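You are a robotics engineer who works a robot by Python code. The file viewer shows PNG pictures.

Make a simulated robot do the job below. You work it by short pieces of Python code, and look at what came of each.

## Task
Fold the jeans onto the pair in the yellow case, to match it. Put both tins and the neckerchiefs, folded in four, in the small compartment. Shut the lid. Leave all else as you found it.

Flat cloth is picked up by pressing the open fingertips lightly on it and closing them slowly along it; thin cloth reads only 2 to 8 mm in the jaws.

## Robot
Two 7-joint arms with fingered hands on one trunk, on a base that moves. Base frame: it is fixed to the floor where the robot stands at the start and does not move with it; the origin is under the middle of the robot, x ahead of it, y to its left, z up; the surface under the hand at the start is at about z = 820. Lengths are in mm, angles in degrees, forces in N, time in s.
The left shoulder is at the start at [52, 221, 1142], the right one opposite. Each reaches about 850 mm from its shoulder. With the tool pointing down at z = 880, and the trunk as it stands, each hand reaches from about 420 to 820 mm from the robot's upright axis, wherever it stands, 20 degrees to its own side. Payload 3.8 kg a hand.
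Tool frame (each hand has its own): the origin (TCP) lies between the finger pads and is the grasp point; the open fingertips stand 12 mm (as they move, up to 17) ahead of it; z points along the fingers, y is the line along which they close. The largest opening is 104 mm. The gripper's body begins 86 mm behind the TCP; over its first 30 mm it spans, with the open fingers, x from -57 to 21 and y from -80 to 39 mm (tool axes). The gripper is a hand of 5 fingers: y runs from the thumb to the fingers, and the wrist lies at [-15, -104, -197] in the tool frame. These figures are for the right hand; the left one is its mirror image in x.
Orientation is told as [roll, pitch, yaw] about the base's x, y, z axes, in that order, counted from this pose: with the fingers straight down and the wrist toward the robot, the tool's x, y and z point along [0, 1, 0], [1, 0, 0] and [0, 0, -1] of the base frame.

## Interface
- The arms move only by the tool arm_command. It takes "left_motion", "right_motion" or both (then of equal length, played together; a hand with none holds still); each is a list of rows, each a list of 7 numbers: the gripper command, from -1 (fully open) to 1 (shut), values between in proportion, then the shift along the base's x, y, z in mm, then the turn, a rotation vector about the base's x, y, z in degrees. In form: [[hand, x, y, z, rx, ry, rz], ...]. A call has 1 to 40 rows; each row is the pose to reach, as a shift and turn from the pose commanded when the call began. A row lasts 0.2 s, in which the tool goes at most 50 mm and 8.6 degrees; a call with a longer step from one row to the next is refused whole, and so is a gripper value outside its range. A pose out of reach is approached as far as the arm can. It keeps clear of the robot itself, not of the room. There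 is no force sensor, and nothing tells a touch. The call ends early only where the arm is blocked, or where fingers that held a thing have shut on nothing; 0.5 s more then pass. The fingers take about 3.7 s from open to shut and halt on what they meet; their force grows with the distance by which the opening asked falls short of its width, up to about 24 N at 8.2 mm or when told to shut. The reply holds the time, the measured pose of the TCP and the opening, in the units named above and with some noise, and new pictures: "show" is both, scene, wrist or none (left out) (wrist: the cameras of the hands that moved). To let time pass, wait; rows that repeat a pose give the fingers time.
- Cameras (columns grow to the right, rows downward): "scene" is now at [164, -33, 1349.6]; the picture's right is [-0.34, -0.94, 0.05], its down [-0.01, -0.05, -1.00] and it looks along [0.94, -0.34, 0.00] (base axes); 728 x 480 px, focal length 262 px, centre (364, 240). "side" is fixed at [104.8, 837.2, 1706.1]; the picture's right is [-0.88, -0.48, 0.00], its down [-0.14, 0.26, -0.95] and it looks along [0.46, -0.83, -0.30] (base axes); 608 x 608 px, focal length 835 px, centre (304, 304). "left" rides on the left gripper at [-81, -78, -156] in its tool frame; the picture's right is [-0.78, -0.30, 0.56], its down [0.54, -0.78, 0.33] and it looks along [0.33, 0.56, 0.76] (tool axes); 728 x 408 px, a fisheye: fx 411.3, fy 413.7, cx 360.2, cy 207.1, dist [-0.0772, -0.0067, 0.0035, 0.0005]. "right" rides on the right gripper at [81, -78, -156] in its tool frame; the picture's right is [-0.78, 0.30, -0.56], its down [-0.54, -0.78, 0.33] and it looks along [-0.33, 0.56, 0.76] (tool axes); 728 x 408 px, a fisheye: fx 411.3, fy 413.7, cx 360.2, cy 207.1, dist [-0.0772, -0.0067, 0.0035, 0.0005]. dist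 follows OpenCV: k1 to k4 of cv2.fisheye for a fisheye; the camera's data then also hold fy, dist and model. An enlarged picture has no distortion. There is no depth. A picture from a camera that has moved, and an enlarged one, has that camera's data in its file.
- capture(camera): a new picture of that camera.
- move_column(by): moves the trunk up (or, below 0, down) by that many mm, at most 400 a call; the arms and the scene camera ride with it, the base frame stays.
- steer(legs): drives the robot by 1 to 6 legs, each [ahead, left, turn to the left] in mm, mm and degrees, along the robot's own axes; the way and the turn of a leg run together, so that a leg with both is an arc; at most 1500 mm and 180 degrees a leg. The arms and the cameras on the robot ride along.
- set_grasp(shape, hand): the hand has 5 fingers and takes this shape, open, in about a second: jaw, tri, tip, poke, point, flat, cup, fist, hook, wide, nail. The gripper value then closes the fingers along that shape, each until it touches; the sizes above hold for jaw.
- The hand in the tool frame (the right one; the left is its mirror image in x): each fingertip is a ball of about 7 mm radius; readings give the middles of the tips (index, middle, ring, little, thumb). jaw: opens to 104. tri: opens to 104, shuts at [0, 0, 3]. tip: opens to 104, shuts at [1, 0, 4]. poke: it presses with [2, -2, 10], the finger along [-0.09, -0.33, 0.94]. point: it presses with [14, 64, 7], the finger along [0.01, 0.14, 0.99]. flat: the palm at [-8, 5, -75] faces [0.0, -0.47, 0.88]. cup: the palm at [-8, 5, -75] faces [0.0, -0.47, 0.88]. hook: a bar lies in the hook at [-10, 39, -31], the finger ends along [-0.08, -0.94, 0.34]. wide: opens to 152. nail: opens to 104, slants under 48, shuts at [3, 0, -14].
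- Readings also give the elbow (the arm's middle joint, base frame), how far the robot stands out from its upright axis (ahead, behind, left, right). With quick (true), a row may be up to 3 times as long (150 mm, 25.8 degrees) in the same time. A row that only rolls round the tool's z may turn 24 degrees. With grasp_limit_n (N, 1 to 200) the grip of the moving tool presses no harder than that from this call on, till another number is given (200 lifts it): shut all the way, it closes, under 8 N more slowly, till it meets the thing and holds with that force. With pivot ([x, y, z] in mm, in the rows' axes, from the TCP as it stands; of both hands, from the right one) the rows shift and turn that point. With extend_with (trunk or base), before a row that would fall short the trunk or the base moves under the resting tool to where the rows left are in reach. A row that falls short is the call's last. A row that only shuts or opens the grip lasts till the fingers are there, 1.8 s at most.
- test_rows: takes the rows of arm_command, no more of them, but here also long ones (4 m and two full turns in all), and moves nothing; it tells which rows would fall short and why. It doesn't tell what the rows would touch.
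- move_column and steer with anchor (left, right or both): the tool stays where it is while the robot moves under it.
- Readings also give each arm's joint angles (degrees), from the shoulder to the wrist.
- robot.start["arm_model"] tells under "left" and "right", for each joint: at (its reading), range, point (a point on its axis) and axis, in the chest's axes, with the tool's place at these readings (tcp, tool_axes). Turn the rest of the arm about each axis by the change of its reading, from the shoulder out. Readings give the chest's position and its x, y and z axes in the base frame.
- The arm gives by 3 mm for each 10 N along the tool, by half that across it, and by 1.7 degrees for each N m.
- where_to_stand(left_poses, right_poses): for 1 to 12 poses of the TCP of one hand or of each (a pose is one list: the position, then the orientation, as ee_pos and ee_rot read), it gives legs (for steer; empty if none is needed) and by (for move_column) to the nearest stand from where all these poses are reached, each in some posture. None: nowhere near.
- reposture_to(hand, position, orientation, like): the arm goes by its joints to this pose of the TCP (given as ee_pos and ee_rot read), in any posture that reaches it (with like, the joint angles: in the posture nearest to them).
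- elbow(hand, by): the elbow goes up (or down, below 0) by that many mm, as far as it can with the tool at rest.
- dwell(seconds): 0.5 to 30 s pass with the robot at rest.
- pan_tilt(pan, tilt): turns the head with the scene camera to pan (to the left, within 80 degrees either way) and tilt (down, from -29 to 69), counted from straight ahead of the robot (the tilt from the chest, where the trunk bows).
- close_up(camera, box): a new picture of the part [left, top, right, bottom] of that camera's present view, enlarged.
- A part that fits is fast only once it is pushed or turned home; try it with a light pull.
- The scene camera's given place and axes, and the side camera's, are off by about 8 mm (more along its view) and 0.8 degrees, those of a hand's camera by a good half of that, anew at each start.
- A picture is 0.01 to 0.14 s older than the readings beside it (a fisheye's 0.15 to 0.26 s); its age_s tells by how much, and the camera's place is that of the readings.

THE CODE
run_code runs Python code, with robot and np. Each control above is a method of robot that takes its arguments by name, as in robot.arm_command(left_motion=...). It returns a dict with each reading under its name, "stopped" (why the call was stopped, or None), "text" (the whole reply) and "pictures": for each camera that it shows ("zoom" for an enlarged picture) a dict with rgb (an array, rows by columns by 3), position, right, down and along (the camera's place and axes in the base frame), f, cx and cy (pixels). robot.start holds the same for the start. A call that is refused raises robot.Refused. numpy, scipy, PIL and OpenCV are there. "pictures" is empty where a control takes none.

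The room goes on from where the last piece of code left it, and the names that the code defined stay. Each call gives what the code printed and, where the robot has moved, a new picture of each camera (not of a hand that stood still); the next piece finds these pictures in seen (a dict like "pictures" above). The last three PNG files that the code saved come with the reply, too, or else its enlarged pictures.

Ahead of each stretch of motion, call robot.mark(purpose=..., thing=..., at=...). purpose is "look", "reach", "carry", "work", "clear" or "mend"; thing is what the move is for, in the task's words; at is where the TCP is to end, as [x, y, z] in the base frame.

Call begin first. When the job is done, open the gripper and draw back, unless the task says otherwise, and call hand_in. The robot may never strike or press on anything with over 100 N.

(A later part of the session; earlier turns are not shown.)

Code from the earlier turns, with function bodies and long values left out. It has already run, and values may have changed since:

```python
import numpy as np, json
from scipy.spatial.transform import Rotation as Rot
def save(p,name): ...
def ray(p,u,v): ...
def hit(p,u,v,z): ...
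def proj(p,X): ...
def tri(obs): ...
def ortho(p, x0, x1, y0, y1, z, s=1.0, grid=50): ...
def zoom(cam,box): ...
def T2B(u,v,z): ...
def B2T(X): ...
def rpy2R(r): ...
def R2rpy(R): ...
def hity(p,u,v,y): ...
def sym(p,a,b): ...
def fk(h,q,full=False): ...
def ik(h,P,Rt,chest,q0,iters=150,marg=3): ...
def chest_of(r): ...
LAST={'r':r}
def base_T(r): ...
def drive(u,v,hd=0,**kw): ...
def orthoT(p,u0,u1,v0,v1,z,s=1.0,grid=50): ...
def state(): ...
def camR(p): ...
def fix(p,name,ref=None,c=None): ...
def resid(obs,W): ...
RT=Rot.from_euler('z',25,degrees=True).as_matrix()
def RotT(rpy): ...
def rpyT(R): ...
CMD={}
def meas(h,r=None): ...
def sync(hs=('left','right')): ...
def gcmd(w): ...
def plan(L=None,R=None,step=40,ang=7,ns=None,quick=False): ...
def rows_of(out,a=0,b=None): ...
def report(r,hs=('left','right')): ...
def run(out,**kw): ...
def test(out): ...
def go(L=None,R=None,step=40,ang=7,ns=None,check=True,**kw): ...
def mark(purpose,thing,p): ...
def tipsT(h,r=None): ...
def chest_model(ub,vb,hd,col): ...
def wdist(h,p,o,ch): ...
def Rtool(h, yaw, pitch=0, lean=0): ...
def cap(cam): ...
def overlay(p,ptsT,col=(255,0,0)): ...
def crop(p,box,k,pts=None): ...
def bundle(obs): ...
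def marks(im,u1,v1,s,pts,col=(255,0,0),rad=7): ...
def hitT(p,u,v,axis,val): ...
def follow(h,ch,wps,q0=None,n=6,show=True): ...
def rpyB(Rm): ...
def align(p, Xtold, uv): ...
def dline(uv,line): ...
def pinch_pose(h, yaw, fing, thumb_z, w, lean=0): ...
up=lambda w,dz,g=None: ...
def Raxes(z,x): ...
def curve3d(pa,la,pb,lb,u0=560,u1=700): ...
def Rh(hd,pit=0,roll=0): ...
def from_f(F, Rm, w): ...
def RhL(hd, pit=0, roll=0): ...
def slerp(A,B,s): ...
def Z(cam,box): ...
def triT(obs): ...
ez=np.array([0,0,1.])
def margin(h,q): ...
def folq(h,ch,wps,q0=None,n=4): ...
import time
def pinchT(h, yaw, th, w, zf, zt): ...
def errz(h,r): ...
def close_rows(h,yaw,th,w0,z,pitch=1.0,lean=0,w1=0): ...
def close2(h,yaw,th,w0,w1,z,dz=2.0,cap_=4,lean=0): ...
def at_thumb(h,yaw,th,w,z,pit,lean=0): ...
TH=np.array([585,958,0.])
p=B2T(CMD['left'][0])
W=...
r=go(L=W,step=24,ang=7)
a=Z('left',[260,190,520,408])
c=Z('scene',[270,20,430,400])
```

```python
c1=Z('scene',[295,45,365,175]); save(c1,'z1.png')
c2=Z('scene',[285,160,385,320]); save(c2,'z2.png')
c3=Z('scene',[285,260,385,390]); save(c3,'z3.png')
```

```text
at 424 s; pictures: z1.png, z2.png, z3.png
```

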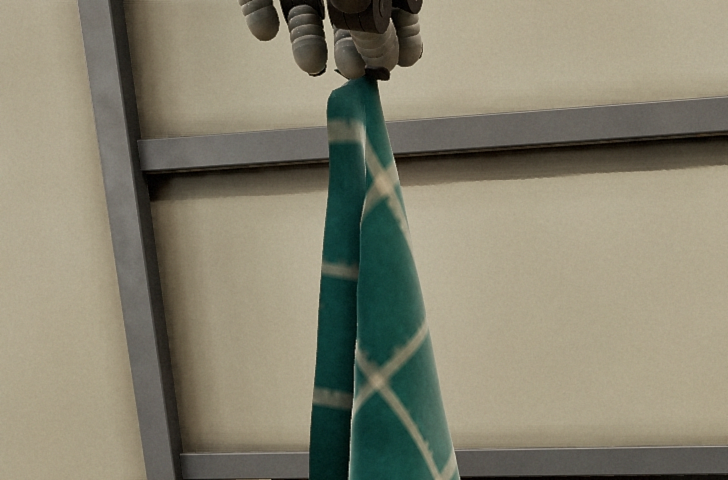

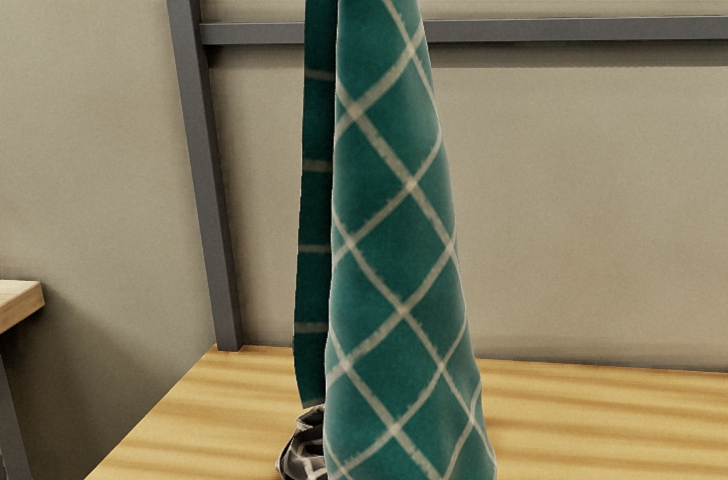

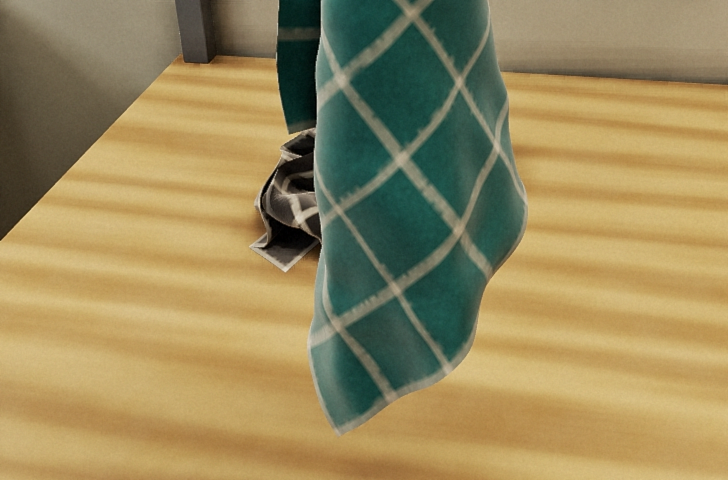

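```python
def evalfam(fam,ub,hd,dv,yr,hl):
    # V0=0 frame; base at (ub,dv)
    ch=chest_model(ub,dv,hd,0); sg=-1 if fam==180 else 1
    UL,UR=(608,268) if fam==180 else (240,580)
    out=[]
    for h,U,Rs,q0 in(('left',UL,[RhL(hd+hl,38,8)]*3,[136,50,-90,108,65,-81,122]),('right',UR,[Rtool('right',hd+yr,-22,0),Rtool('right',hd+yr,-30,0),Rtool('right',hd+yr,-42,0)],[120,61,-60,114,89,-79,42])):
        w,m,qs=folq(h,ch,[((U,-sg*15,1200),Rs[0]),((U,sg*245,1000),Rs[1]),((U,sg*25,860),Rs[2])],q0=q0,n=3); out.append((round(w),round(m),[int(q[3]) for q in qs]))
    return out
res=[]
for fam,hds in((180,(-35,-45,-55)),(0,(35,45,55))):
  for hd in hds:
    for ub in (-60,-20,20,60,100):
      for d in (300,360,420,480):
        dv=d if fam==180 else -d
        o=evalfam(fam,ub,hd,dv,5 if fam==180 else 25,-40)
        res.append((max(o[0][0],o[1][0]),-min(o[0][1],o[1][1]),fam,hd,ub,dv,o))
for x in sorted(res,key=lambda x:x[:2])[:24]: print(x)
```

```text
(0, -18, 180, -55, -20, 360, [(0, 18, [101, 36, 91]), (0, 19, [116, 104, 120])])
(0, -16, 180, -45, -60, 300, [(0, 16, [96, 26, 87]), (0, 18, [119, 116, 124])])
(0, -15, 180, -55, 20, 360, [(0, 15, [108, 50, 99]), (0, 17, [123, 111, 127])])
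(0, -14, 180, -55, -60, 300, [(0, 20, [100, 52, 92]), (0, 14, [109, 106, 113])])
(0, -13, 180, -45, -20, 300, [(0, 13, [104, 45, 95]), (0, 13, [126, 123, 131])])
(0, -12, 180, -55, 60, 420, [(0, 12, [105, 16, 94]), (0, 15, [127, 105, 129])])
(0, -11, 180, -55, -20, 300, [(0, 15, [108, 64, 101]), (0, 11, [117, 114, 121])])
(0, -11, 180, -55, 60, 360, [(0, 12, [115, 59, 105]), (0, 11, [130, 117, 133])])
(0, -9, 180, -55, 20, 300, [(0, 12, [116, 72, 108]), (0, 9, [124, 121, 128])])
(0, -9, 180, -55, 60, 300, [(0, 10, [123, 79, 115]), (0, 9, [131, 127, 135])])
(0, -9, 180, -55, 100, 420, [(0, 10, [110, 37, 100]), (0, 9, [133, 110, 135])])
(0, -7, 180, -45, 20, 300, [(0, 10, [111, 56, 102]), (0, 7, [133, 129, 137])])
(0, -5, 180, -55, 100, 360, [(0, 9, [120, 66, 111]), (0, 5, [136, 122, 139])])
(0, -4, 180, -45, 60, 360, [(0, 7, [108, 33, 97]), (0, 4, [138, 123, 140])])
(0, -4, 180, -55, 100, 300, [(0, 8, [129, 85, 120]), (0, 4, [137, 133, 140])])
(0, -3, 0, 45, -20, -300, [(0, 3, [140, 129, 137]), (0, 36, [91, 42, 92])])
(0, -3, 0, 55, -60, -300, [(0, 3, [123, 114, 120]), (0, 32, [84, 40, 85])])
(0, -3, 0, 55, -20, -300, [(0, 3, [131, 121, 128]), (0, 50, [93, 56, 94])])
(0, -3, 0, 55, 20, -300, [(0, 3, [138, 127, 135]), (0, 42, [102, 66, 102])])
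(0, -3, 0, 55, 20, -360, [(0, 3, [138, 117, 133]), (0, 40, [94, 42, 94])])
(1, -3, 0, 45, -60, -300, [(0, 3, [134, 123, 130]), (1, 9, [81, 11, 83])])
(1, -3, 0, 55, -20, -360, [(0, 3, [131, 111, 126]), (1, 9, [85, 11, 86])])
(5, -9, 180, -45, 20, 360, [(5, 9, [102, 11, 91]), (0, 9, [132, 118, 135])])
(5, -3, 180, -45, 60, 300, [(0, 7, [118, 64, 108]), (5, 3, [139, 134, 141])])
at 424 s; pictures: none, as the robot has not moved
```

```python
mark('carry','green neckerchief',(380,290,1435))
r=go(L=[((595,790,1435),RhL(-28,40,5),0)],step=25,ang=7); print(r['left_fingertips'])
drive(-20,680,-50); sync(); report(state())
```

```text
test 11 rows: every row is in reach
t 427.0 rows 11
left T [ 595.2  791.2 1435.2] rpy [-49.9  -3.8  58.6] err [0.2 1.2 0.2] w 0.0 elbow [ 258.9 1021.3 1370. ] q [151  17 -91  70  76 -94 120]
[[-8.1, 5.4, 5.1], [10.9, -1.9, 2.7], [27.8, 0.3, 0.1], [42.1, 1.4, -12.7], [0.3, 0.6, 1.7]]
base T [-23.2 685.3 -49.5] stopped None
left T [ 380.7  286.4 1435.5] rpy [-50.   -3.8   8.7] err [0. 0. 0.] w 0.0 elbow [ 340.   691.1 1370. ] q [151  17 -91  70  76 -94 120]
right T [  27.2   59.9 1019.6] rpy [ -0.1  -5.  -44.5] err [0. 0. 0.] w 45.0 elbow [-355.8  285.1 1144.9] q [ 38  89 -18 116  78 -62  24]
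at 430 s; pictures: scene, right, left, side
```

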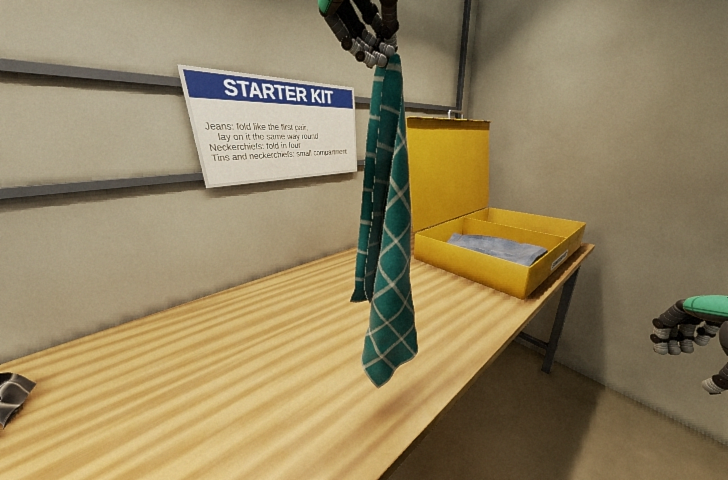

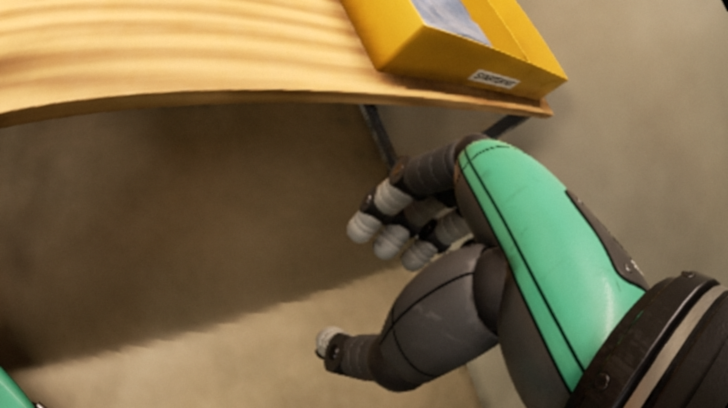

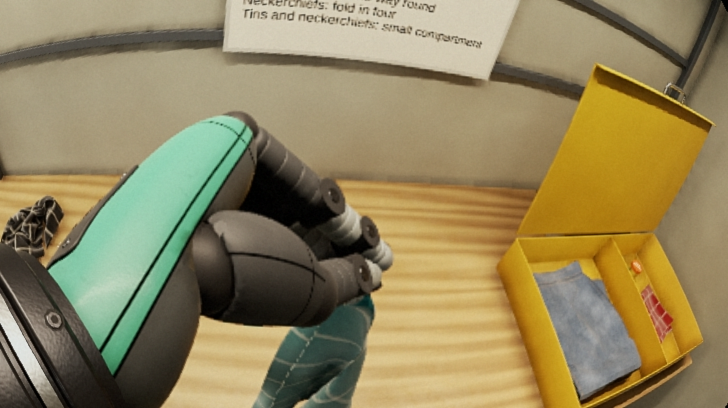

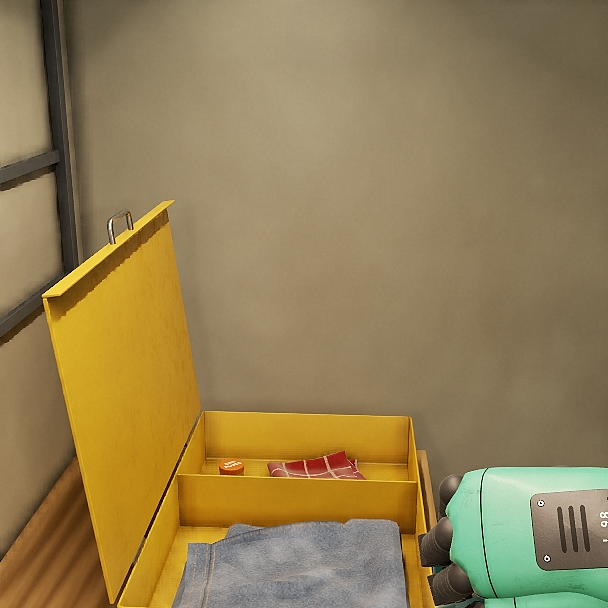

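```python
time.sleep(1.5)
c1=Z('scene',[340,30,420,160]); save(c1,'z1.png')
c2=Z('scene',[330,190,430,330]); save(c2,'z2.png')
a=Z('left',[230,240,430,408]); save(a,'z3.png')
```

```text
at 433 s; pictures: z1.png, z2.png, z3.png
```

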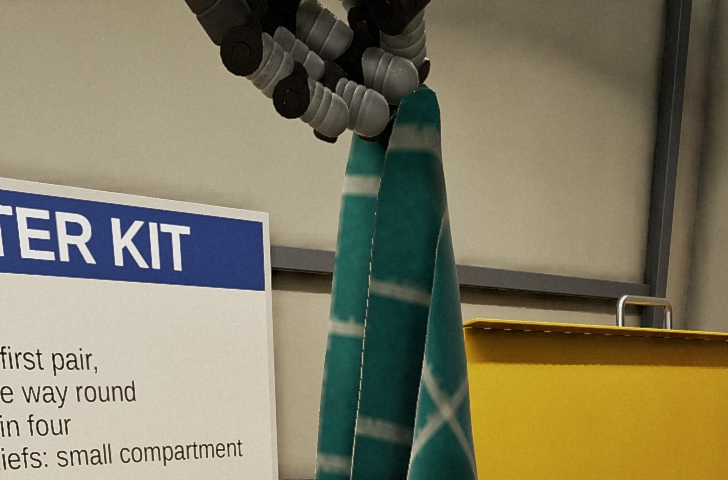

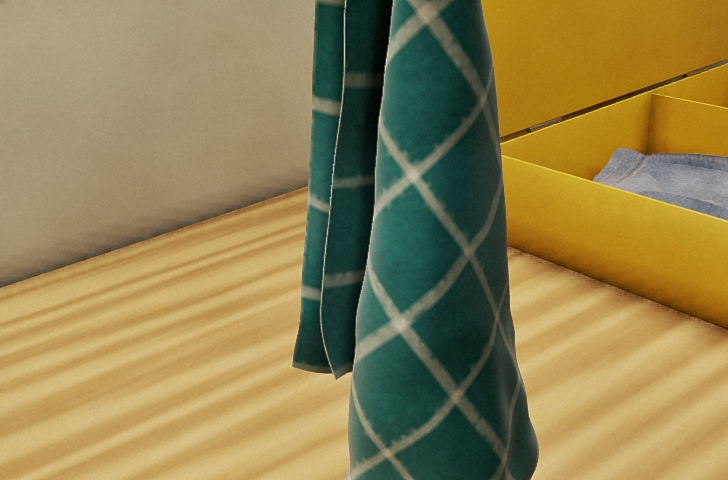

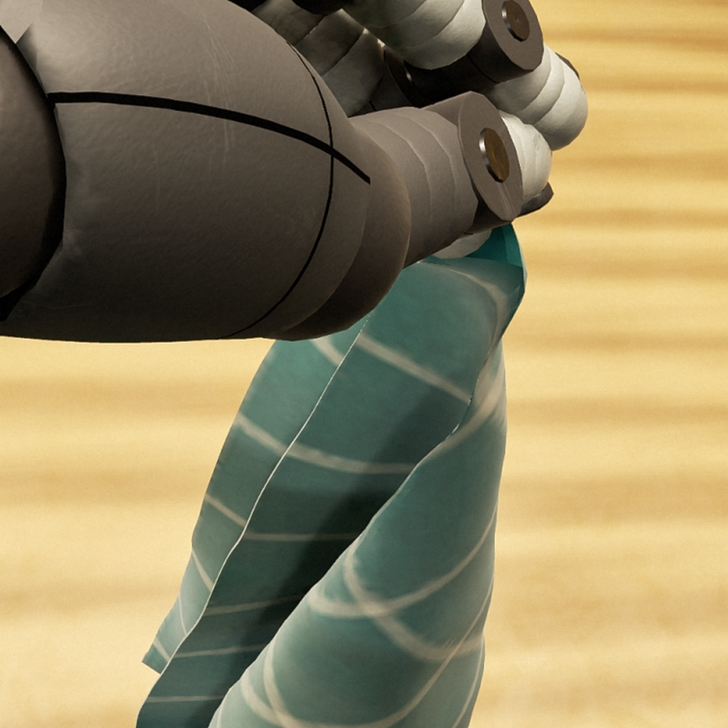

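```python
def rel(X,b=None):
    u,v,h=base_T(state()) if b is None else b; X=np.atleast_2d(np.array(X,float)); a_=np.radians(h)
    d=X[:,:2]-[u,v]; return np.c_[d[:,0]*np.cos(a_)+d[:,1]*np.sin(a_),-d[:,0]*np.sin(a_)+d[:,1]*np.cos(a_),X[:,2:]]
def unrel(X,b=None):
    u,v,h=base_T(state()) if b is None else b; a_=np.radians(h)
    return np.array([u+X[0]*np.cos(a_)-X[1]*np.sin(a_),v+X[0]*np.sin(a_)+X[1]*np.cos(a_),X[2]])
BS=base_T(state())
print('corner2',rel(triT([(c2,293,366),(a,142,662)])[0],BS),triT([(c2,293,366),(a,142,662)])[1])
e1b=[(368,318),(330,380),(295,438),(265,488),(240,540),(222,570),(205,610),(180,645),(160,680),(140,712),(136,728)]
e2b=[(275,340),(255,375),(238,412),(215,465),(200,510),(190,555),(182,590),(165,620),(142,662)]
bd=[(500,340),(470,395),(450,432),(420,465),(390,495),(355,535),(320,570),(290,620),(250,665),(215,715)]
print('edge1'); print(rel(curve3d(c1,[(378,200),(370,280),(358,400),(352,470)],a,e1b,300,480),BS).round(1)); print(rel(curve3d(c2,[(345,20),(343,90),(331,190),(322,290),(321,320),(336,379)],a,e1b,300,480),BS).round(1))
print('edge2'); print(rel(curve3d(c1,[(328,325),(318,460)],a,e2b,300,480),BS).round(1)); print(rel(curve3d(c2,[(315,20),(312,100),(307,200),(302,290)],a,e2b,300,480),BS).round(1))
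print('body'); print(rel(curve3d(c2,[(390,20),(381,120),(372,240),(357,320)],a,bd,300,480),BS).round(1))
print(rel(B2T(a['position']),BS),rel(B2T(c2['position']),BS))
```

```text
corner2 [[ 558.3   99.6 1059.6]] [0.9 0.9]
edge1
[[ 555.1   53.  1390.4    0.1]
 [ 553.9   55.9 1364.7    0.3]
 [ 552.3   60.6 1323.9    0.2]
 [ 551.6   63.1 1298.5    0.2]]
[[ 546.7   66.7 1243.9    0.3]
 [ 532.7   66.2 1216.2    0. ]
 [ 537.5   73.2 1167.7    0.1]
 [ 536.7   78.5 1116.7    0.4]
 [ 537.7   79.6 1099.8    0.8]
 [ 545.    74.  1062.2   34.4]]
edge2
[[ 557.8   72.3 1350.7    1. ]
 [ 554.1   76.8 1302.5    0.3]]
[[ 553.7   81.1 1242.5    0.4]
 [ 555.8   83.9 1205.     0.5]
 [ 555.2   87.7 1155.1    0.1]
 [ 549.4   90.7 1109.3    2.4]]
body
[[ 623.7   53.5 1229.2    0. ]
 [ 652.6   61.  1166.2    3.8]
 [ 691.3   70.7 1072.6   11.3]
 [ 559.7   64.8 1088.3    3.2]]
[[ 463.6    4.3 1583.6]] [[ 160.2   14.8 1317.7]]
at 433 s; pictures: none, as the robot has not moved
```

```python
H=BS[2]; ch=chest_of(state()); r=state(); QN={h:r[h+'_joint angles'] for h in('left','right')}
for x,y in[(600,-60),(640,-60),(640,0),(600,-120)]:
  for a_ in[(-28,40,5),(-35,40,-20),(-25,40,-20),(-35,50,-25)]:
    Rm=RhL(H+a_[0],a_[1],a_[2]); w,m,qs=folq('left',ch,[(unrel((x,y,1435),BS),Rm)])
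    yv=RT.T@Rm[:,1]; print(x,y,a_,round(w),round(m),qs[0],'y heading',round(np.degrees(np.arctan2(yv[1],yv[0]))-H))
print()
for x,y in[(590,-40),(630,-40),(630,20),(590,-100)]:
  for hd_,pit in[(15,10),(5,10),(-5,10),(0,30)]:
    w,m,qs=folq('right',ch,[(unrel((x-60,y-100,1100),BS),Rh(H+30,20,-40)),(unrel((x,y,1088),BS),Rh(H+hd_,pit))],n=6); print(x,y,hd_,pit,round(w),round(m),qs[-1])
```

```text
600 -60 (-28, 40, 5) 0 13 [148 -10 -92  36  75 -91 115] y heading 59
600 -60 (-35, 40, -20) 30 3 [148 -20 -89   5  81 -96 115] y heading 68
600 -60 (-25, 40, -20) 29 3 [ 148  -20  -90   17   77 -101  128] y heading 78
600 -60 (-35, 50, -25) 60 3 [ 148  -20  -90    7   82 -105  114] y heading 75
640 -60 (-28, 40, 5) 7 3 [144 -20 -90  15  71 -85 105] y heading 59
640 -60 (-35, 40, -20) 54 9 [145 -14 -89  17  79 -93 120] y heading 68
640 -60 (-25, 40, -20) 47 3 [145 -20 -90  15  75 -96 127] y heading 78
640 -60 (-35, 50, -25) 70 9 [ 145  -14  -90   22   82 -100  121] y heading 75
640 0 (-28, 40, 5) 0 20 [145  -3 -93  38  73 -87 110] y heading 59
640 0 (-35, 40, -20) 17 3 [145 -18 -90   5  80 -93 109] y heading 68
640 0 (-25, 40, -20) 27 11 [145 -12 -92  21  77 -98 125] y heading 78
640 0 (-35, 50, -25) 53 4 [ 146  -18  -91    6   81 -101  109] y heading 75
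600 -120 (-28, 40, 5) 17 3 [147 -20 -90  26  72 -89 114] y heading 59
600 -120 (-35, 40, -20) 41 3 [148 -20 -90  21  83 -94 126] y heading 68
600 -120 (-25, 40, -20) 93 3 [ 148  -20  -91    9   79 -100  130] y heading 78
600 -120 (-35, 50, -25) 75 3 [ 148  -20  -90   20   85 -101  125] y heading 75

590 -40 15 10 4 3 [ 49   9 -50 113 -40 -97 139]
590 -40 5 10 4 3 [  51    3  -52  105  -48 -104  140]
590 -40 -5 10 4 3 [  53   -4  -52   96  -55 -111  142]
590 -40 0 30 4 3 [  52  -14  -39   97  -53 -112  118]
630 -40 15 10 0 10 [ 45   1 -41 105 -45 -86 134]
630 -40 5 10 0 10 [ 47  -5 -42  97 -54 -93 137]
630 -40 -5 10 0 10 [  51  -11  -42   87  -62 -100  141]
630 -40 0 30 0 4 [  59  -10  -40   88  -43 -111  125]
630 20 15 10 0 13 [ 45 -10 -42  96 -54 -85 134]
630 20 5 10 0 7 [ 48 -16 -42  86 -62 -92 139]
630 20 -5 10 0 3 [  55  -20  -44   74  -64 -101  146]
630 20 0 30 0 3 [  62  -20  -40   76  -47 -109  129]
590 -100 15 10 5 3 [  59   29  -58  120  -22 -101  151]
590 -100 5 10 5 3 [  61   21  -59  114  -30 -110  150]
590 -100 -5 10 5 3 [  54    8  -52  106  -47 -112  142]
590 -100 0 30 5 3 [  50   -5  -35  106  -48 -111  115]
at 433 s; pictures: none, as the robot has not moved
```

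```python
U_=lambda x,y,z: tuple(unrel((x,y,z),BS))
RLh=RhL(H-28,40,5)
Lw=[(U_(600,10,1436),RLh,0),(U_(630,-20,1436),RLh,0)]
Rw=[(U_(520,-170,1080),slerp(CMD['right'][1],Rh(H+25,10),.7),36),(U_(545,-10,1100),Rh(H+12,8),30)]
out=plan(Lw,Rw,step=30,ang=8)
if test(out):
    mark('reach','green neckerchief',Rw[-1][0]); r=run(out); print(rel(B2T(r['right_elbow']),BS))
    time.sleep(1.5)
    c2=Z('scene',[370,190,480,330]); save(c2,'z2.png'); a=Z('right',[150,120,480,408]); save(a,'z1.png')
```

```text
test 15 rows: every row is in reach
t 436.9 rows 15
left T [ 369.2  192.8 1435.3] rpy [-49.8  -3.8   9.1] err [-1.5 -0.4 -0.7] w 0.0 elbow [ 264.5  600.5 1353. ] q [146  -6 -92  36  73 -88 111]
right T [ 323.2  264.1 1099.8] rpy [  82.1    0.1 -127.7] err [ 0.1 -0.4 -0.2] w 31.0 elbow [-16.9 327.7 948. ] q [  54    6  -60  114  -43 -110  142]
[[ 276.1 -227.4  948. ]]
at 439 s; pictures: scene, right, left, side, z2.png, z1.png
```

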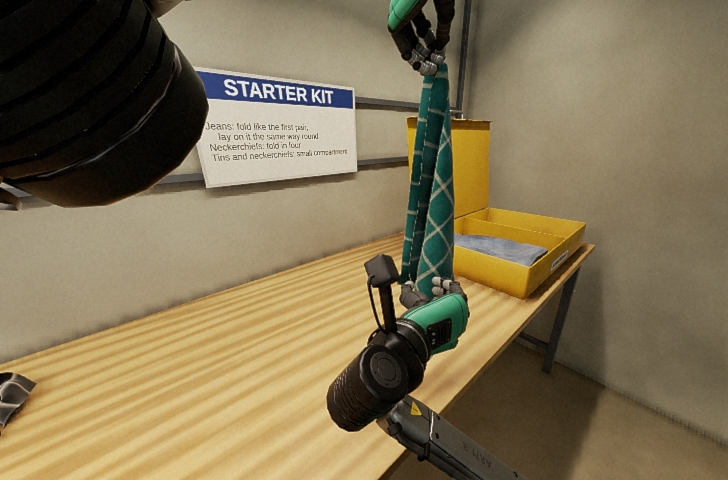

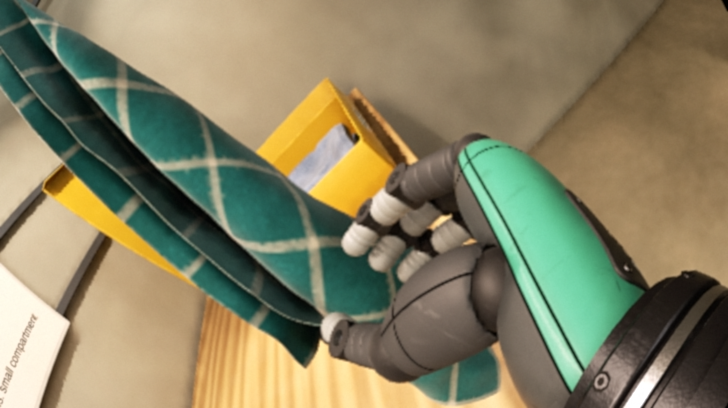

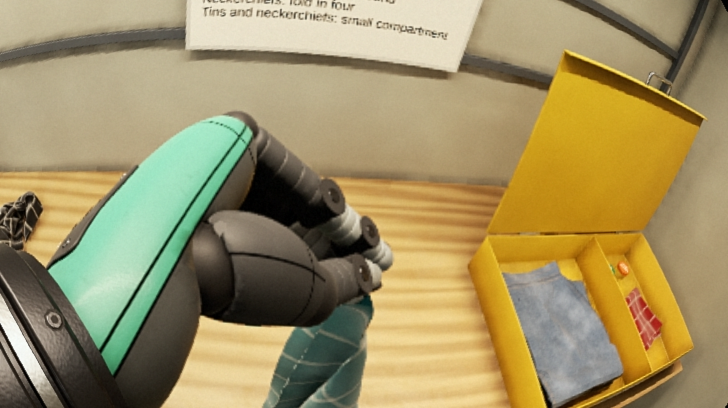

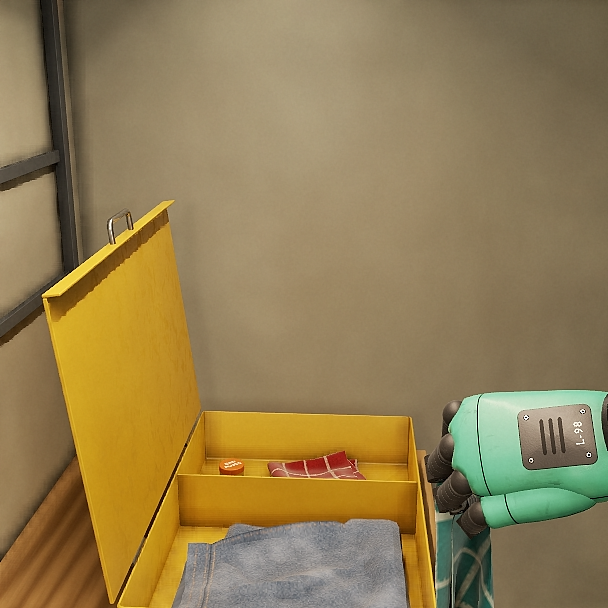

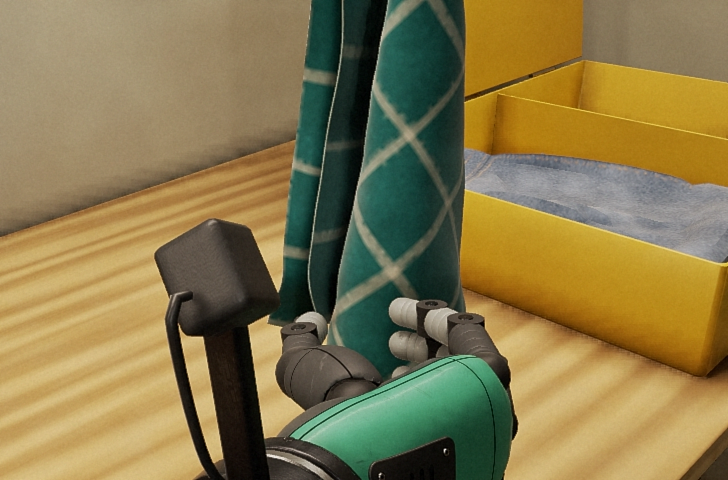

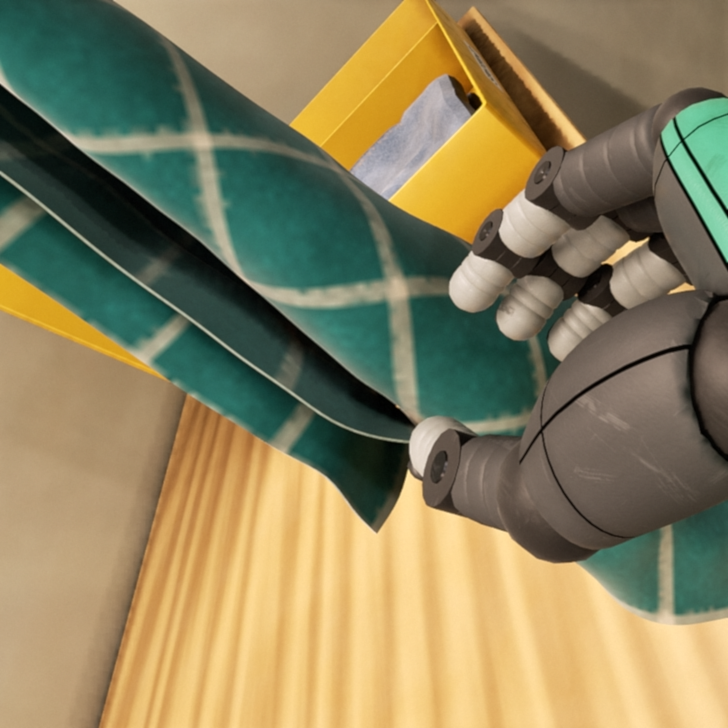

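```python
for nm,u1,u2 in [('e1 low',(277,384),(312,243)),('e1 mid',(140,280),(325,150)),('e2 low',(272,445),(285,250)),('e2 mid',(135,358),(294,166)),('c2',(377,531),(269,323)),('bodyX',(398,292),(393,272)),('bodyX2',(203,143),(410,135)),('body l',(243,283),(360,185)),('e1 in low',(300,345),(343,233)),('e1 in mid',(175,250),(358,142))]:
    X,e=triT([(a,*u1),(c2,*u2)]); print(nm,rel(X,BS).round(1),e)
print(rel(curve3d(c2,[(310,280),(312,300),(316,312)],a,[(277,384),(310,410),(350,428),(380,438),(410,441),(440,445)],330,450),BS).round(1))
print(rel(tipsT('right'),BS).round(1)); print(rel(B2T(a['position']),BS),rel(B2T(c2['position']),BS))
save(overlay(c2,tipsT('right'),(255,0,0)),'z2.png')
```

```text
e1 low [[ 572.4   13.6 1131. ]] [3.4 3.4]
e1 mid [[ 590.    8. 1172.]] [1.8 1.8]
e2 low [[ 588.9   26.8 1117.9]] [2.6 2.6]
e2 mid [[ 595.4   23.7 1161. ]] [2.4 2.4]
c2 [[ 680.3   36.2 1020. ]] [0.3 0.3]
bodyX [[ 600.6  -31.2 1102.1]] [1.6 1.6]
bodyX2 [[ 599.4  -33.6 1178.3]] [1.9 1.9]
body l [[ 630.1  -12.7 1139.1]] [1.8 1.8]
e1 in low [[ 626.2   -4.8 1112.1]] [1.9 1.9]
e1 in mid [[ 633.5  -10.5 1162.4]] [1.7 1.7]
[[ 616.    11.4 1085.4    0. ]
 [ 600.6   10.1 1081.2    0.1]
 [ 595.6    7.8 1076.8    0. ]]
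[[ 554.   -29.8 1105.5]
 [ 551.5  -31.2 1088.2]
 [ 546.   -32.7 1072.6]
 [ 532.2  -37.2 1058.1]
 [ 543.6   13.3 1100.3]]
[[ 389.7   34.2 1201.8]] [[ 160.1   14.8 1317.8]]
at 439 s; pictures: z2.png
```

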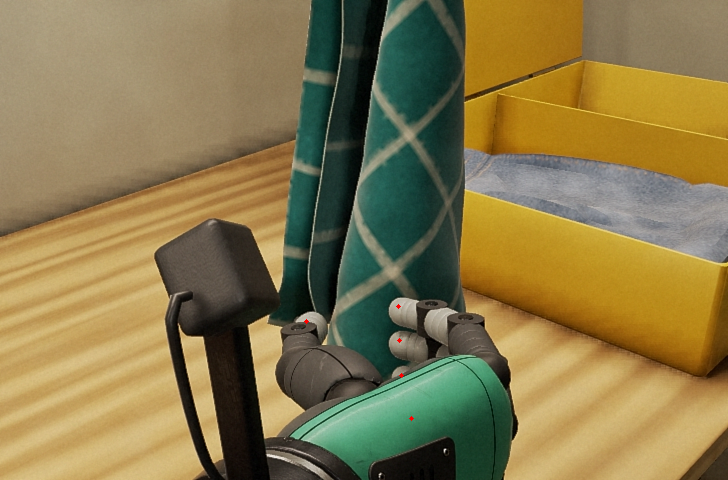

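```python
b=Z('left',[240,280,400,408]); save(b,'z3.png')
print(rel(B2T(b['position']),BS))
```

```text
[[ 528.4  -64.6 1584.1]]
at 439 s; pictures: z3.png
```

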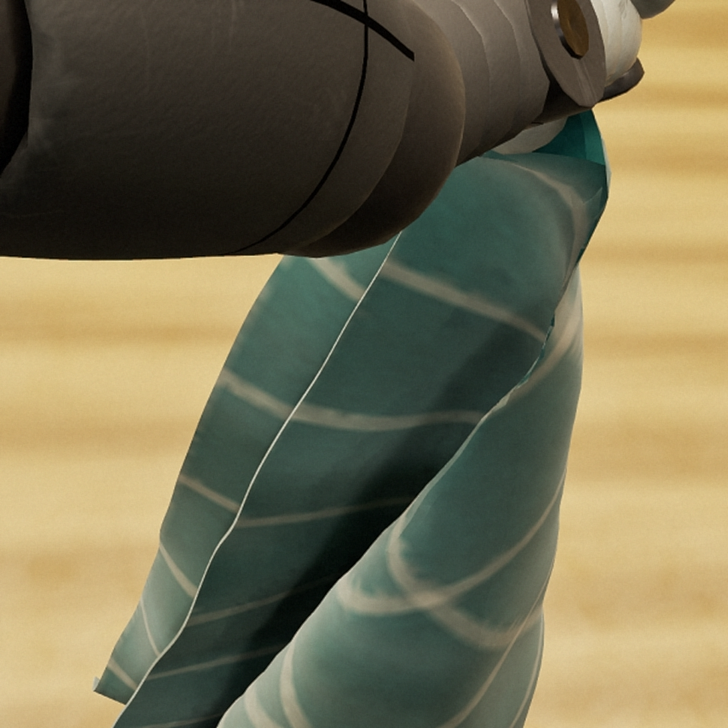

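```python
for nm,ub_,u1,u2 in [('c2',(95,690),(377,531),(269,323)),('e2 low',(110,660),(272,445),(285,250)),('e2 mid',(142,603),(135,358),(294,166)),('e1 mid',(148,678),(140,280),(325,150))]:
    X,e=triT([(b,*ub_),(a,*u1)]); X2,e2_=triT([(b,*ub_),(c2,*u2)]); print(nm,rel(X,BS).round(1),e,rel(X2,BS).round(1),e2_)
def hitrel(p,u,v,axis,val):
    o=rel(B2T(p['position']),BS)[0]; q=rel(B2T(np.array(p['position'])+100*ray(p,u,v)),BS)[0]; d=q-o; return o+d*(val-o[axis])/d[axis]
for uv in [(277,384),(350,428),(410,441)]: print(uv,[hitrel(a,*uv,0,x).round() for x in (595,605,615)])
print('valley',[hitrel(a,*uv,0,615).round() for uv in [(243,283),(320,345),(400,405)]])
print('wing1 inner line',[hitrel(b,*uv,2,1165).round() for uv in [(148,678),(200,664),(265,652)]])
print('wing2 line',[hitrel(b,*uv,2,1155).round() for uv in [(142,603),(150,635),(160,655)]])
print('body',[hitrel(b,*uv,2,1150).round() for uv in [(220,725),(250,690),(290,645)]])
```

```text
c2 [[ 609.8   34.  1063.9]] [1.6 1.6] [[ 610.2   33.3 1060. ]] [0.2 0.2]
e2 low [[ 609.2   27.2 1111.2]] [0.9 0.9] [[ 609.7   26.4 1106.3]] [0.9 0.9]
e2 mid [[ 614.    23.5 1157.7]] [1.8 1.8] [[ 614.7   22.1 1153.3]] [0.4 0.4]
e1 mid [[ 602.5    7.1 1170.9]] [1. 1.] [[ 603.     6.5 1166.7]] [0.3 0.3]
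(277, 384) [array([ 595.,   14., 1125.]), array([ 605.,   13., 1122.]), array([ 615.,   12., 1118.])]
(350, 428) [array([ 595.,   14., 1098.]), array([ 605.,   13., 1093.]), array([ 615.,   12., 1088.])]
(410, 441) [array([ 595.,    8., 1077.]), array([ 605.,    7., 1071.]), array([ 615.,    5., 1065.])]
valley [array([ 615.,   -9., 1144.]), array([ 615.,   -5., 1112.]), array([ 615.,   -3., 1075.])]
wing1 inner line [array([ 603.,    7., 1165.]), array([ 613.,    1., 1165.]), array([ 625.,   -8., 1165.])]
wing2 line [array([ 614.,   22., 1155.]), array([ 611.,   16., 1155.]), array([ 610.,   11., 1155.])]
body [array([ 611.,  -10., 1150.]), array([ 621.,   -9., 1150.]), array([ 634.,   -9., 1150.])]
at 439 s; pictures: none, as the robot has not moved
```

```python
def from_t(Tp,Rm,w):  # pose with the thumb tip at Tp
    return (tuple(np.array(Tp,float)-RT.T@Rm@np.array([0.4,-(w/2+7.7),3.2])),Rm,w)
Rg=Rh(H+3,8)
wp=from_t(U_(584,19,1084),Rg,14)
r=go(R=[wp],step=14); print(rel(tipsT('right'),BS).round(1))
time.sleep(0.8)
a=Z('right',[230,170,450,400]); save(a,'z1.png'); c2=Z('scene',[375,230,455,320]); save(c2,'z2.png')
```

```text
test 4 rows: every row is in reach
t 440.1 rows 4
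right T [ 357.9  245.2 1083.8] rpy [  82.     0.1 -136.5] err [ 0.3 -0.6 -0.2] w 16.1 elbow [ 19.3 346.2 962. ] q [  57   -1  -60   97  -47 -111  148]
[[ 586.9   -8.8 1089.9]
 [ 584.2   -9.  1072.6]
 [ 579.    -8.7 1055.3]
 [ 564.7  -10.9 1043. ]
 [ 583.9   16.2 1083. ]]
at 441 s; pictures: scene, right, side, z1.png, z2.png
```

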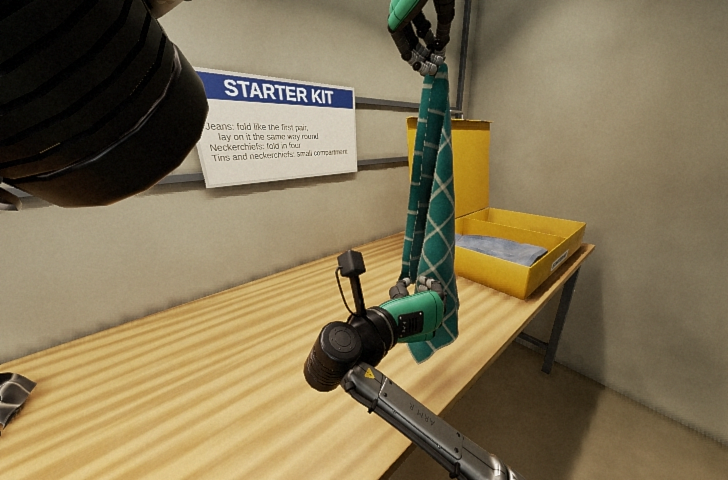

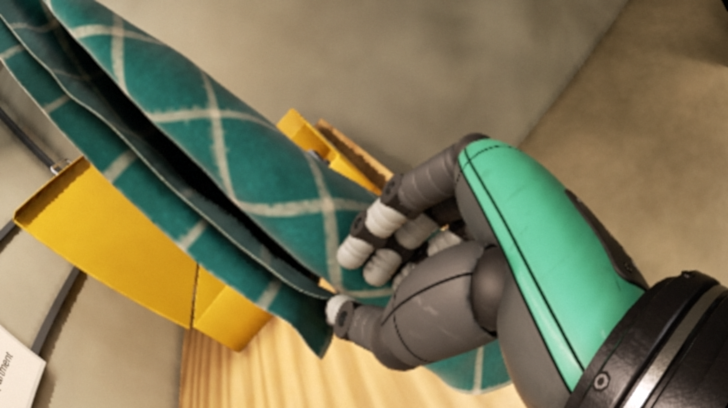

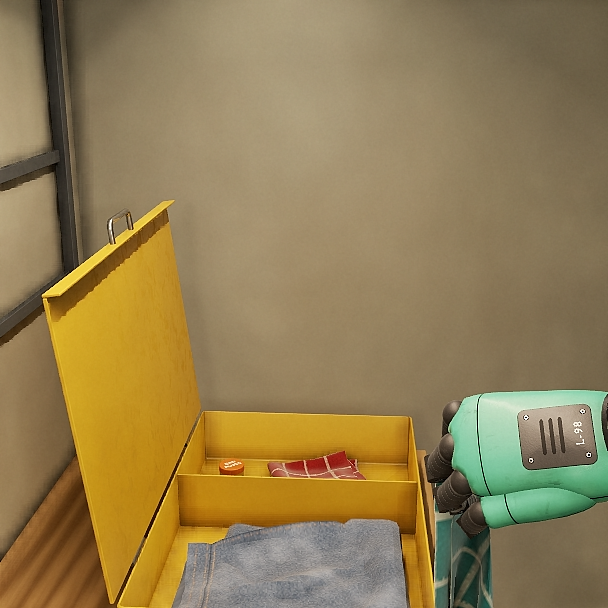

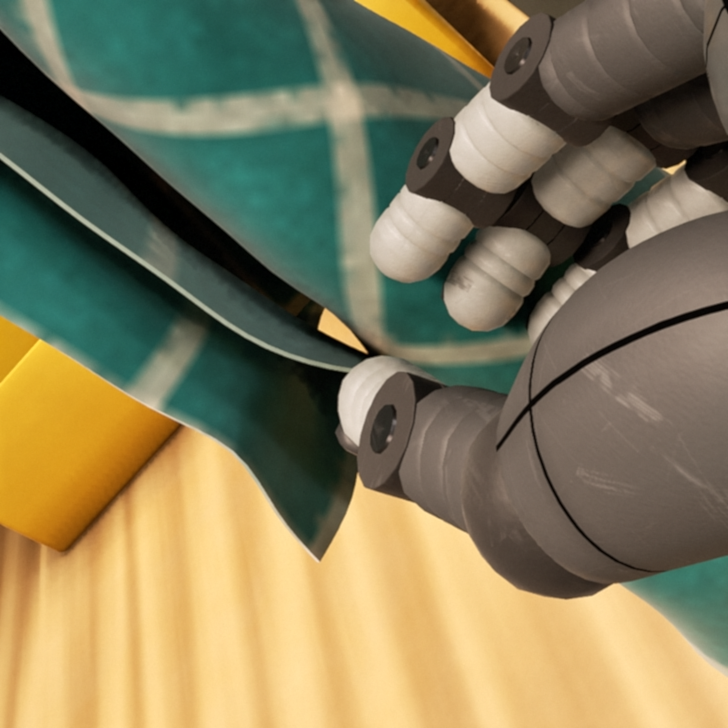

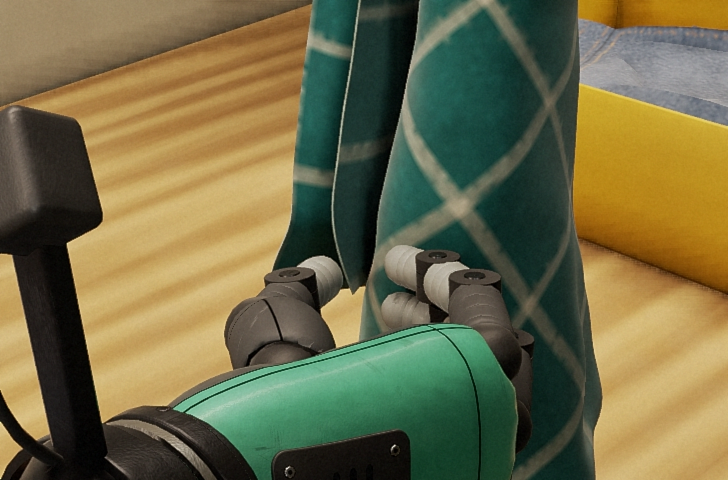

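```python
print(hitrel(c2,354,293,0,603).round(),hitrel(c2,334,215,0,603).round(),hitrel(c2,378,220,0,610).round(),hitrel(c2,275,260,0,610).round())
W=[from_t(U_(590,21.5,1088),Rg,10),from_t(U_(606,21,1088),Rg,10),from_t(U_(626,16,1088),Rg,10)]
r=go(R=W,step=8); print(rel(tipsT('right'),BS).round(1))
time.sleep(0.6)
a=Z('right',[230,170,450,400]); save(a,'z1.png'); c2=Z('scene',[375,230,455,320]); save(c2,'z2.png')
```

```text
[ 603.    4. 1065.] [ 603.   11. 1095.] [ 610.   -4. 1091.] [ 610.   32. 1073.]
test 8 rows: every row is in reach
t 443.0 rows 8
right T [ 384.2  212.9 1087.7] rpy [  82.     0.1 -136.5] err [ 0.1 -0.4 -0.3] w 9.9 elbow [ 31.2 336.4 982. ] q [  62   -2  -59   89  -42 -107  151]
[[ 629.    -8.9 1093. ]
 [ 627.1   -9.2 1076.4]
 [ 620.7  -10.1 1060.2]
 [ 606.3  -11.9 1046.9]
 [ 626.2   16.2 1086.9]]
at 444 s; pictures: scene, right, side, z1.png, z2.png
```

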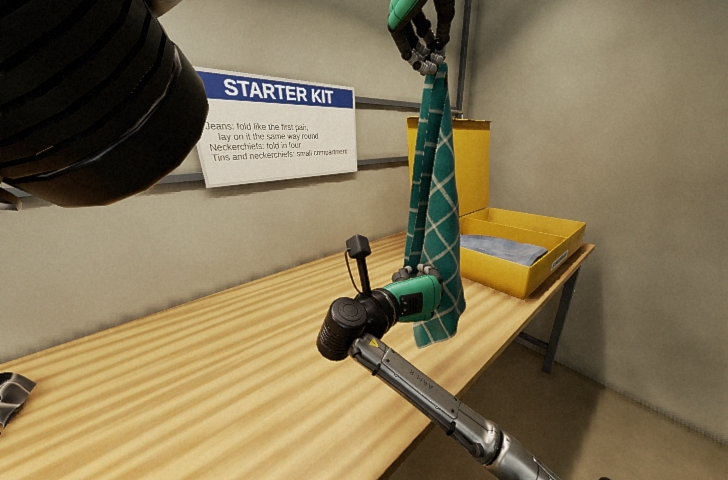

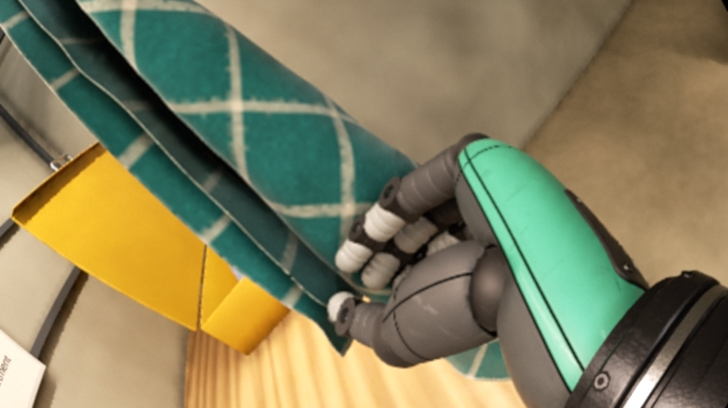

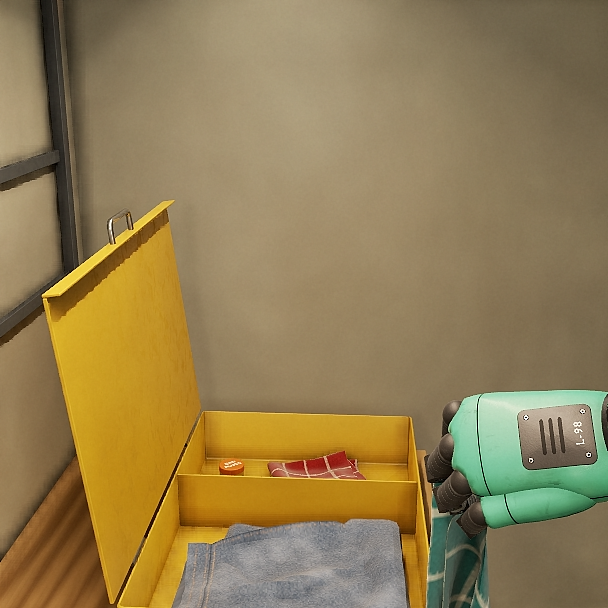

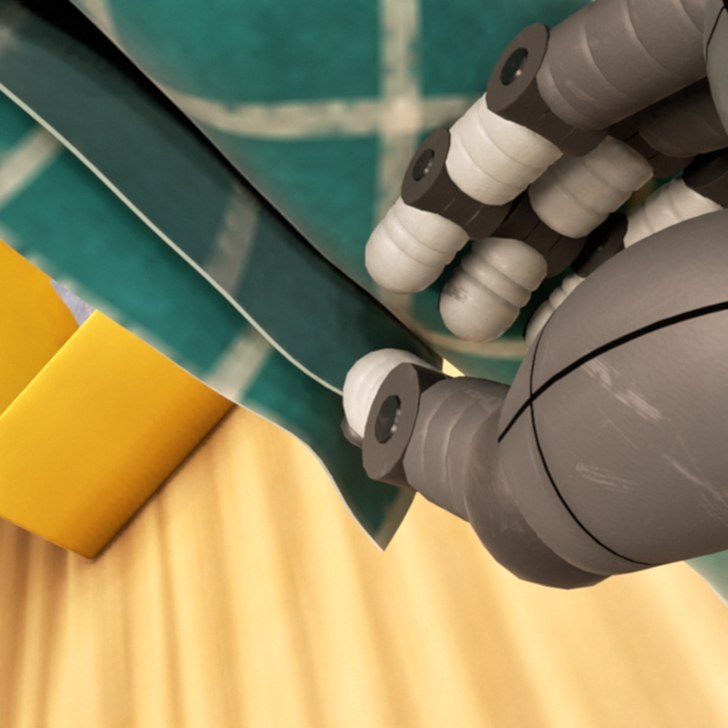

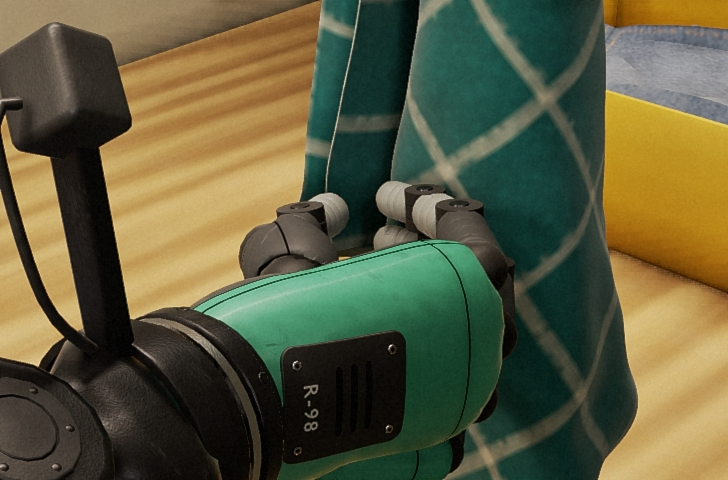

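```python
b=Z('left',[240,280,400,408]); save(b,'z3.png')
c2=Z('scene',[385,225,445,300]); save(c2,'z2.png')
```

```text
at 444 s; pictures: z3.png, z2.png
```

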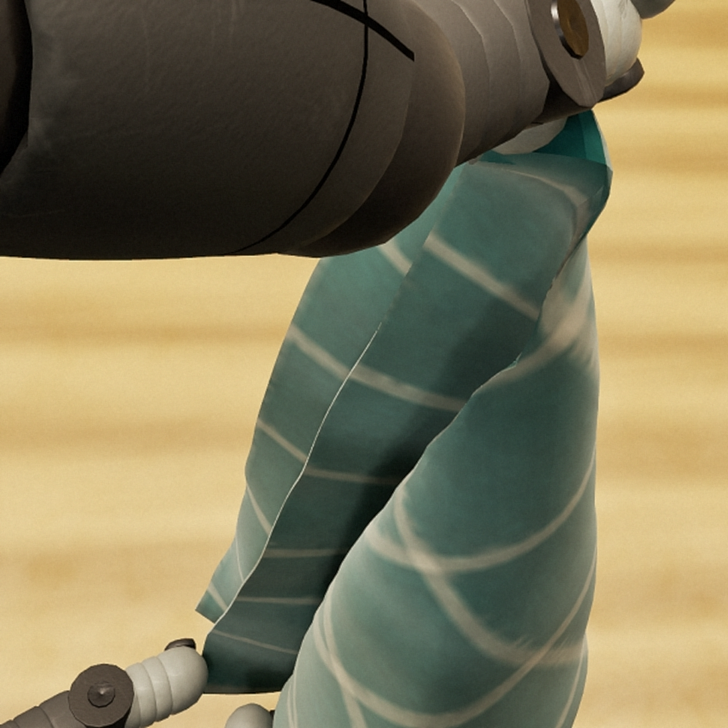

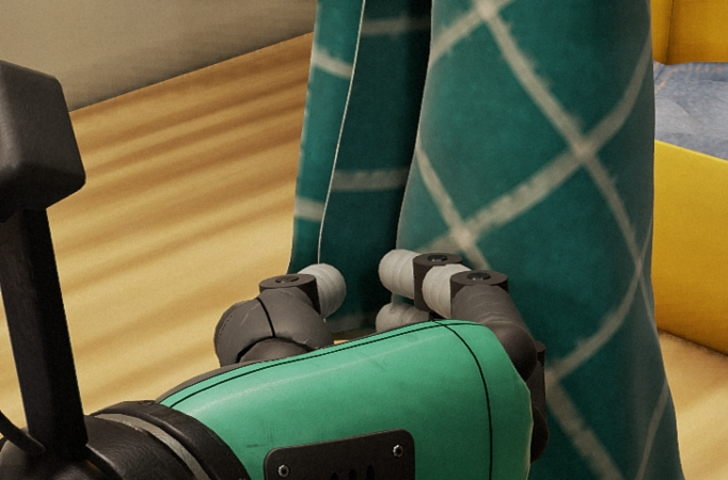

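```python
def Rp(hd,pit=0,roll=0):  # right hand, index down
    z=np.array([np.cos(np.radians(hd))*np.cos(np.radians(pit)),np.sin(np.radians(hd))*np.cos(np.radians(pit)),-np.sin(np.radians(pit))])
    return Raxes(z,(0,0,-1))@Rot.from_euler('z',roll,degrees=True).as_matrix()
r=state(); QN={h:r[h+'_joint angles'] for h in('left','right')}; ch=chest_of(r)
for hd_,pit in[(-35,0),(-45,0),(-55,0),(-45,20),(-45,-15),(-60,20)]:
    w,m,qs=folq('right',ch,[(U_(570,30,1095),Rtool('right',H-10,-75)),(U_(580,60,1090),Rp(H+hd_,pit)),(U_(612,22,1085),Rp(H+hd_,pit))],n=8)
    q=qs[-1]; print(hd_,pit,round(w),round(m),qs,rel(B2T(ch[0]+ch[1]@fk('right',q,True)[2][3]),BS).round())
```

```text
-35 0 0 15 [array([  79,   17,  -89,  108,  -41, -100,   85]), array([101,   9, -98, 103,   1, -92,   8]), array([101,  16, -99, 104,   0, -85,   9])] [[ 346. -272. 1150.]]
-45 0 0 15 [array([  79,   17,  -89,  108,  -41, -100,   85]), array([  99,    2,  -96,   94,    1, -100,    6]), array([ 99,   9, -97,  95,   0, -95,   7])] [[ 350. -237. 1141.]]
-55 0 0 8 [array([  79,   17,  -89,  108,  -41, -100,   85]), array([  97,   -5,  -94,   84,    0, -107,    5]), array([  97,    1,  -95,   85,    0, -102,    5])] [[ 349. -196. 1132.]]
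-45 20 0 15 [array([  79,   17,  -89,  108,  -41, -100,   85]), array([ 99,   5, -86,  95,  16, -97,  10]), array([ 98,  11, -86,  95,  16, -92,   9])] [[ 349. -247. 1142.]]
-45 -15 0 14 [array([  79,   17,  -89,  108,  -41, -100,   85]), array([  98,    1, -104,   92,  -10, -101,    3]), array([  99,    7, -105,   93,  -11,  -96,    5])] [[ 351. -227. 1137.]]
-60 20 0 7 [array([  79,   17,  -89,  108,  -41, -100,   85]), array([  97,   -6,  -83,   79,   11, -108,   10]), array([  96,    0,  -83,   81,   11, -103,   10])] [[ 349. -191. 1133.]]
at 444 s; pictures: none, as the robot has not moved
```

```python
Rq=Rp(H-48,5)
Rw=[(U_(575,5,1090),slerp(Rg,Rtool('right',H-10,-75),.15),14),(U_(550,35,1095),Rtool('right',H-10,-75),30),(U_(578,72,1086),Rq,30)]
out=plan(R=Rw,step=30,ang=8.3)
if test(out):
    mark('reach','green neckerchief',U_(612,22,1084)); r=run(out); print(rel(tipsT('right'),BS).round(1))
    time.sleep(1.2)
    a=Z('right',[150,100,500,408]); save(a,'z1.png'); b=Z('left',[200,280,400,408]); save(b,'z3.png'); c2=Z('scene',[350,220,460,330]); save(c2,'z2.png')
```

```text
test 23 rows: every row is in reach
t 449.0 rows 23
right T [ 407.6  292.8 1085.8] rpy [-85.1   0.3  -7.6] err [ 0.7  0.2 -0.2] w 31.0 elbow [  63.6  306.7 1099. ] q [  90   -2  -86   89   -6 -102   -1]
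[[ 597.1   85.  1079.6]
 [ 598.    83.8 1096.2]
 [ 597.3   85.3 1113.9]
 [ 591.2   94.9 1129.4]
 [ 562.6   55.3 1086.4]]
at 450 s; pictures: scene, right, side, z1.png, z3.png, z2.png
```

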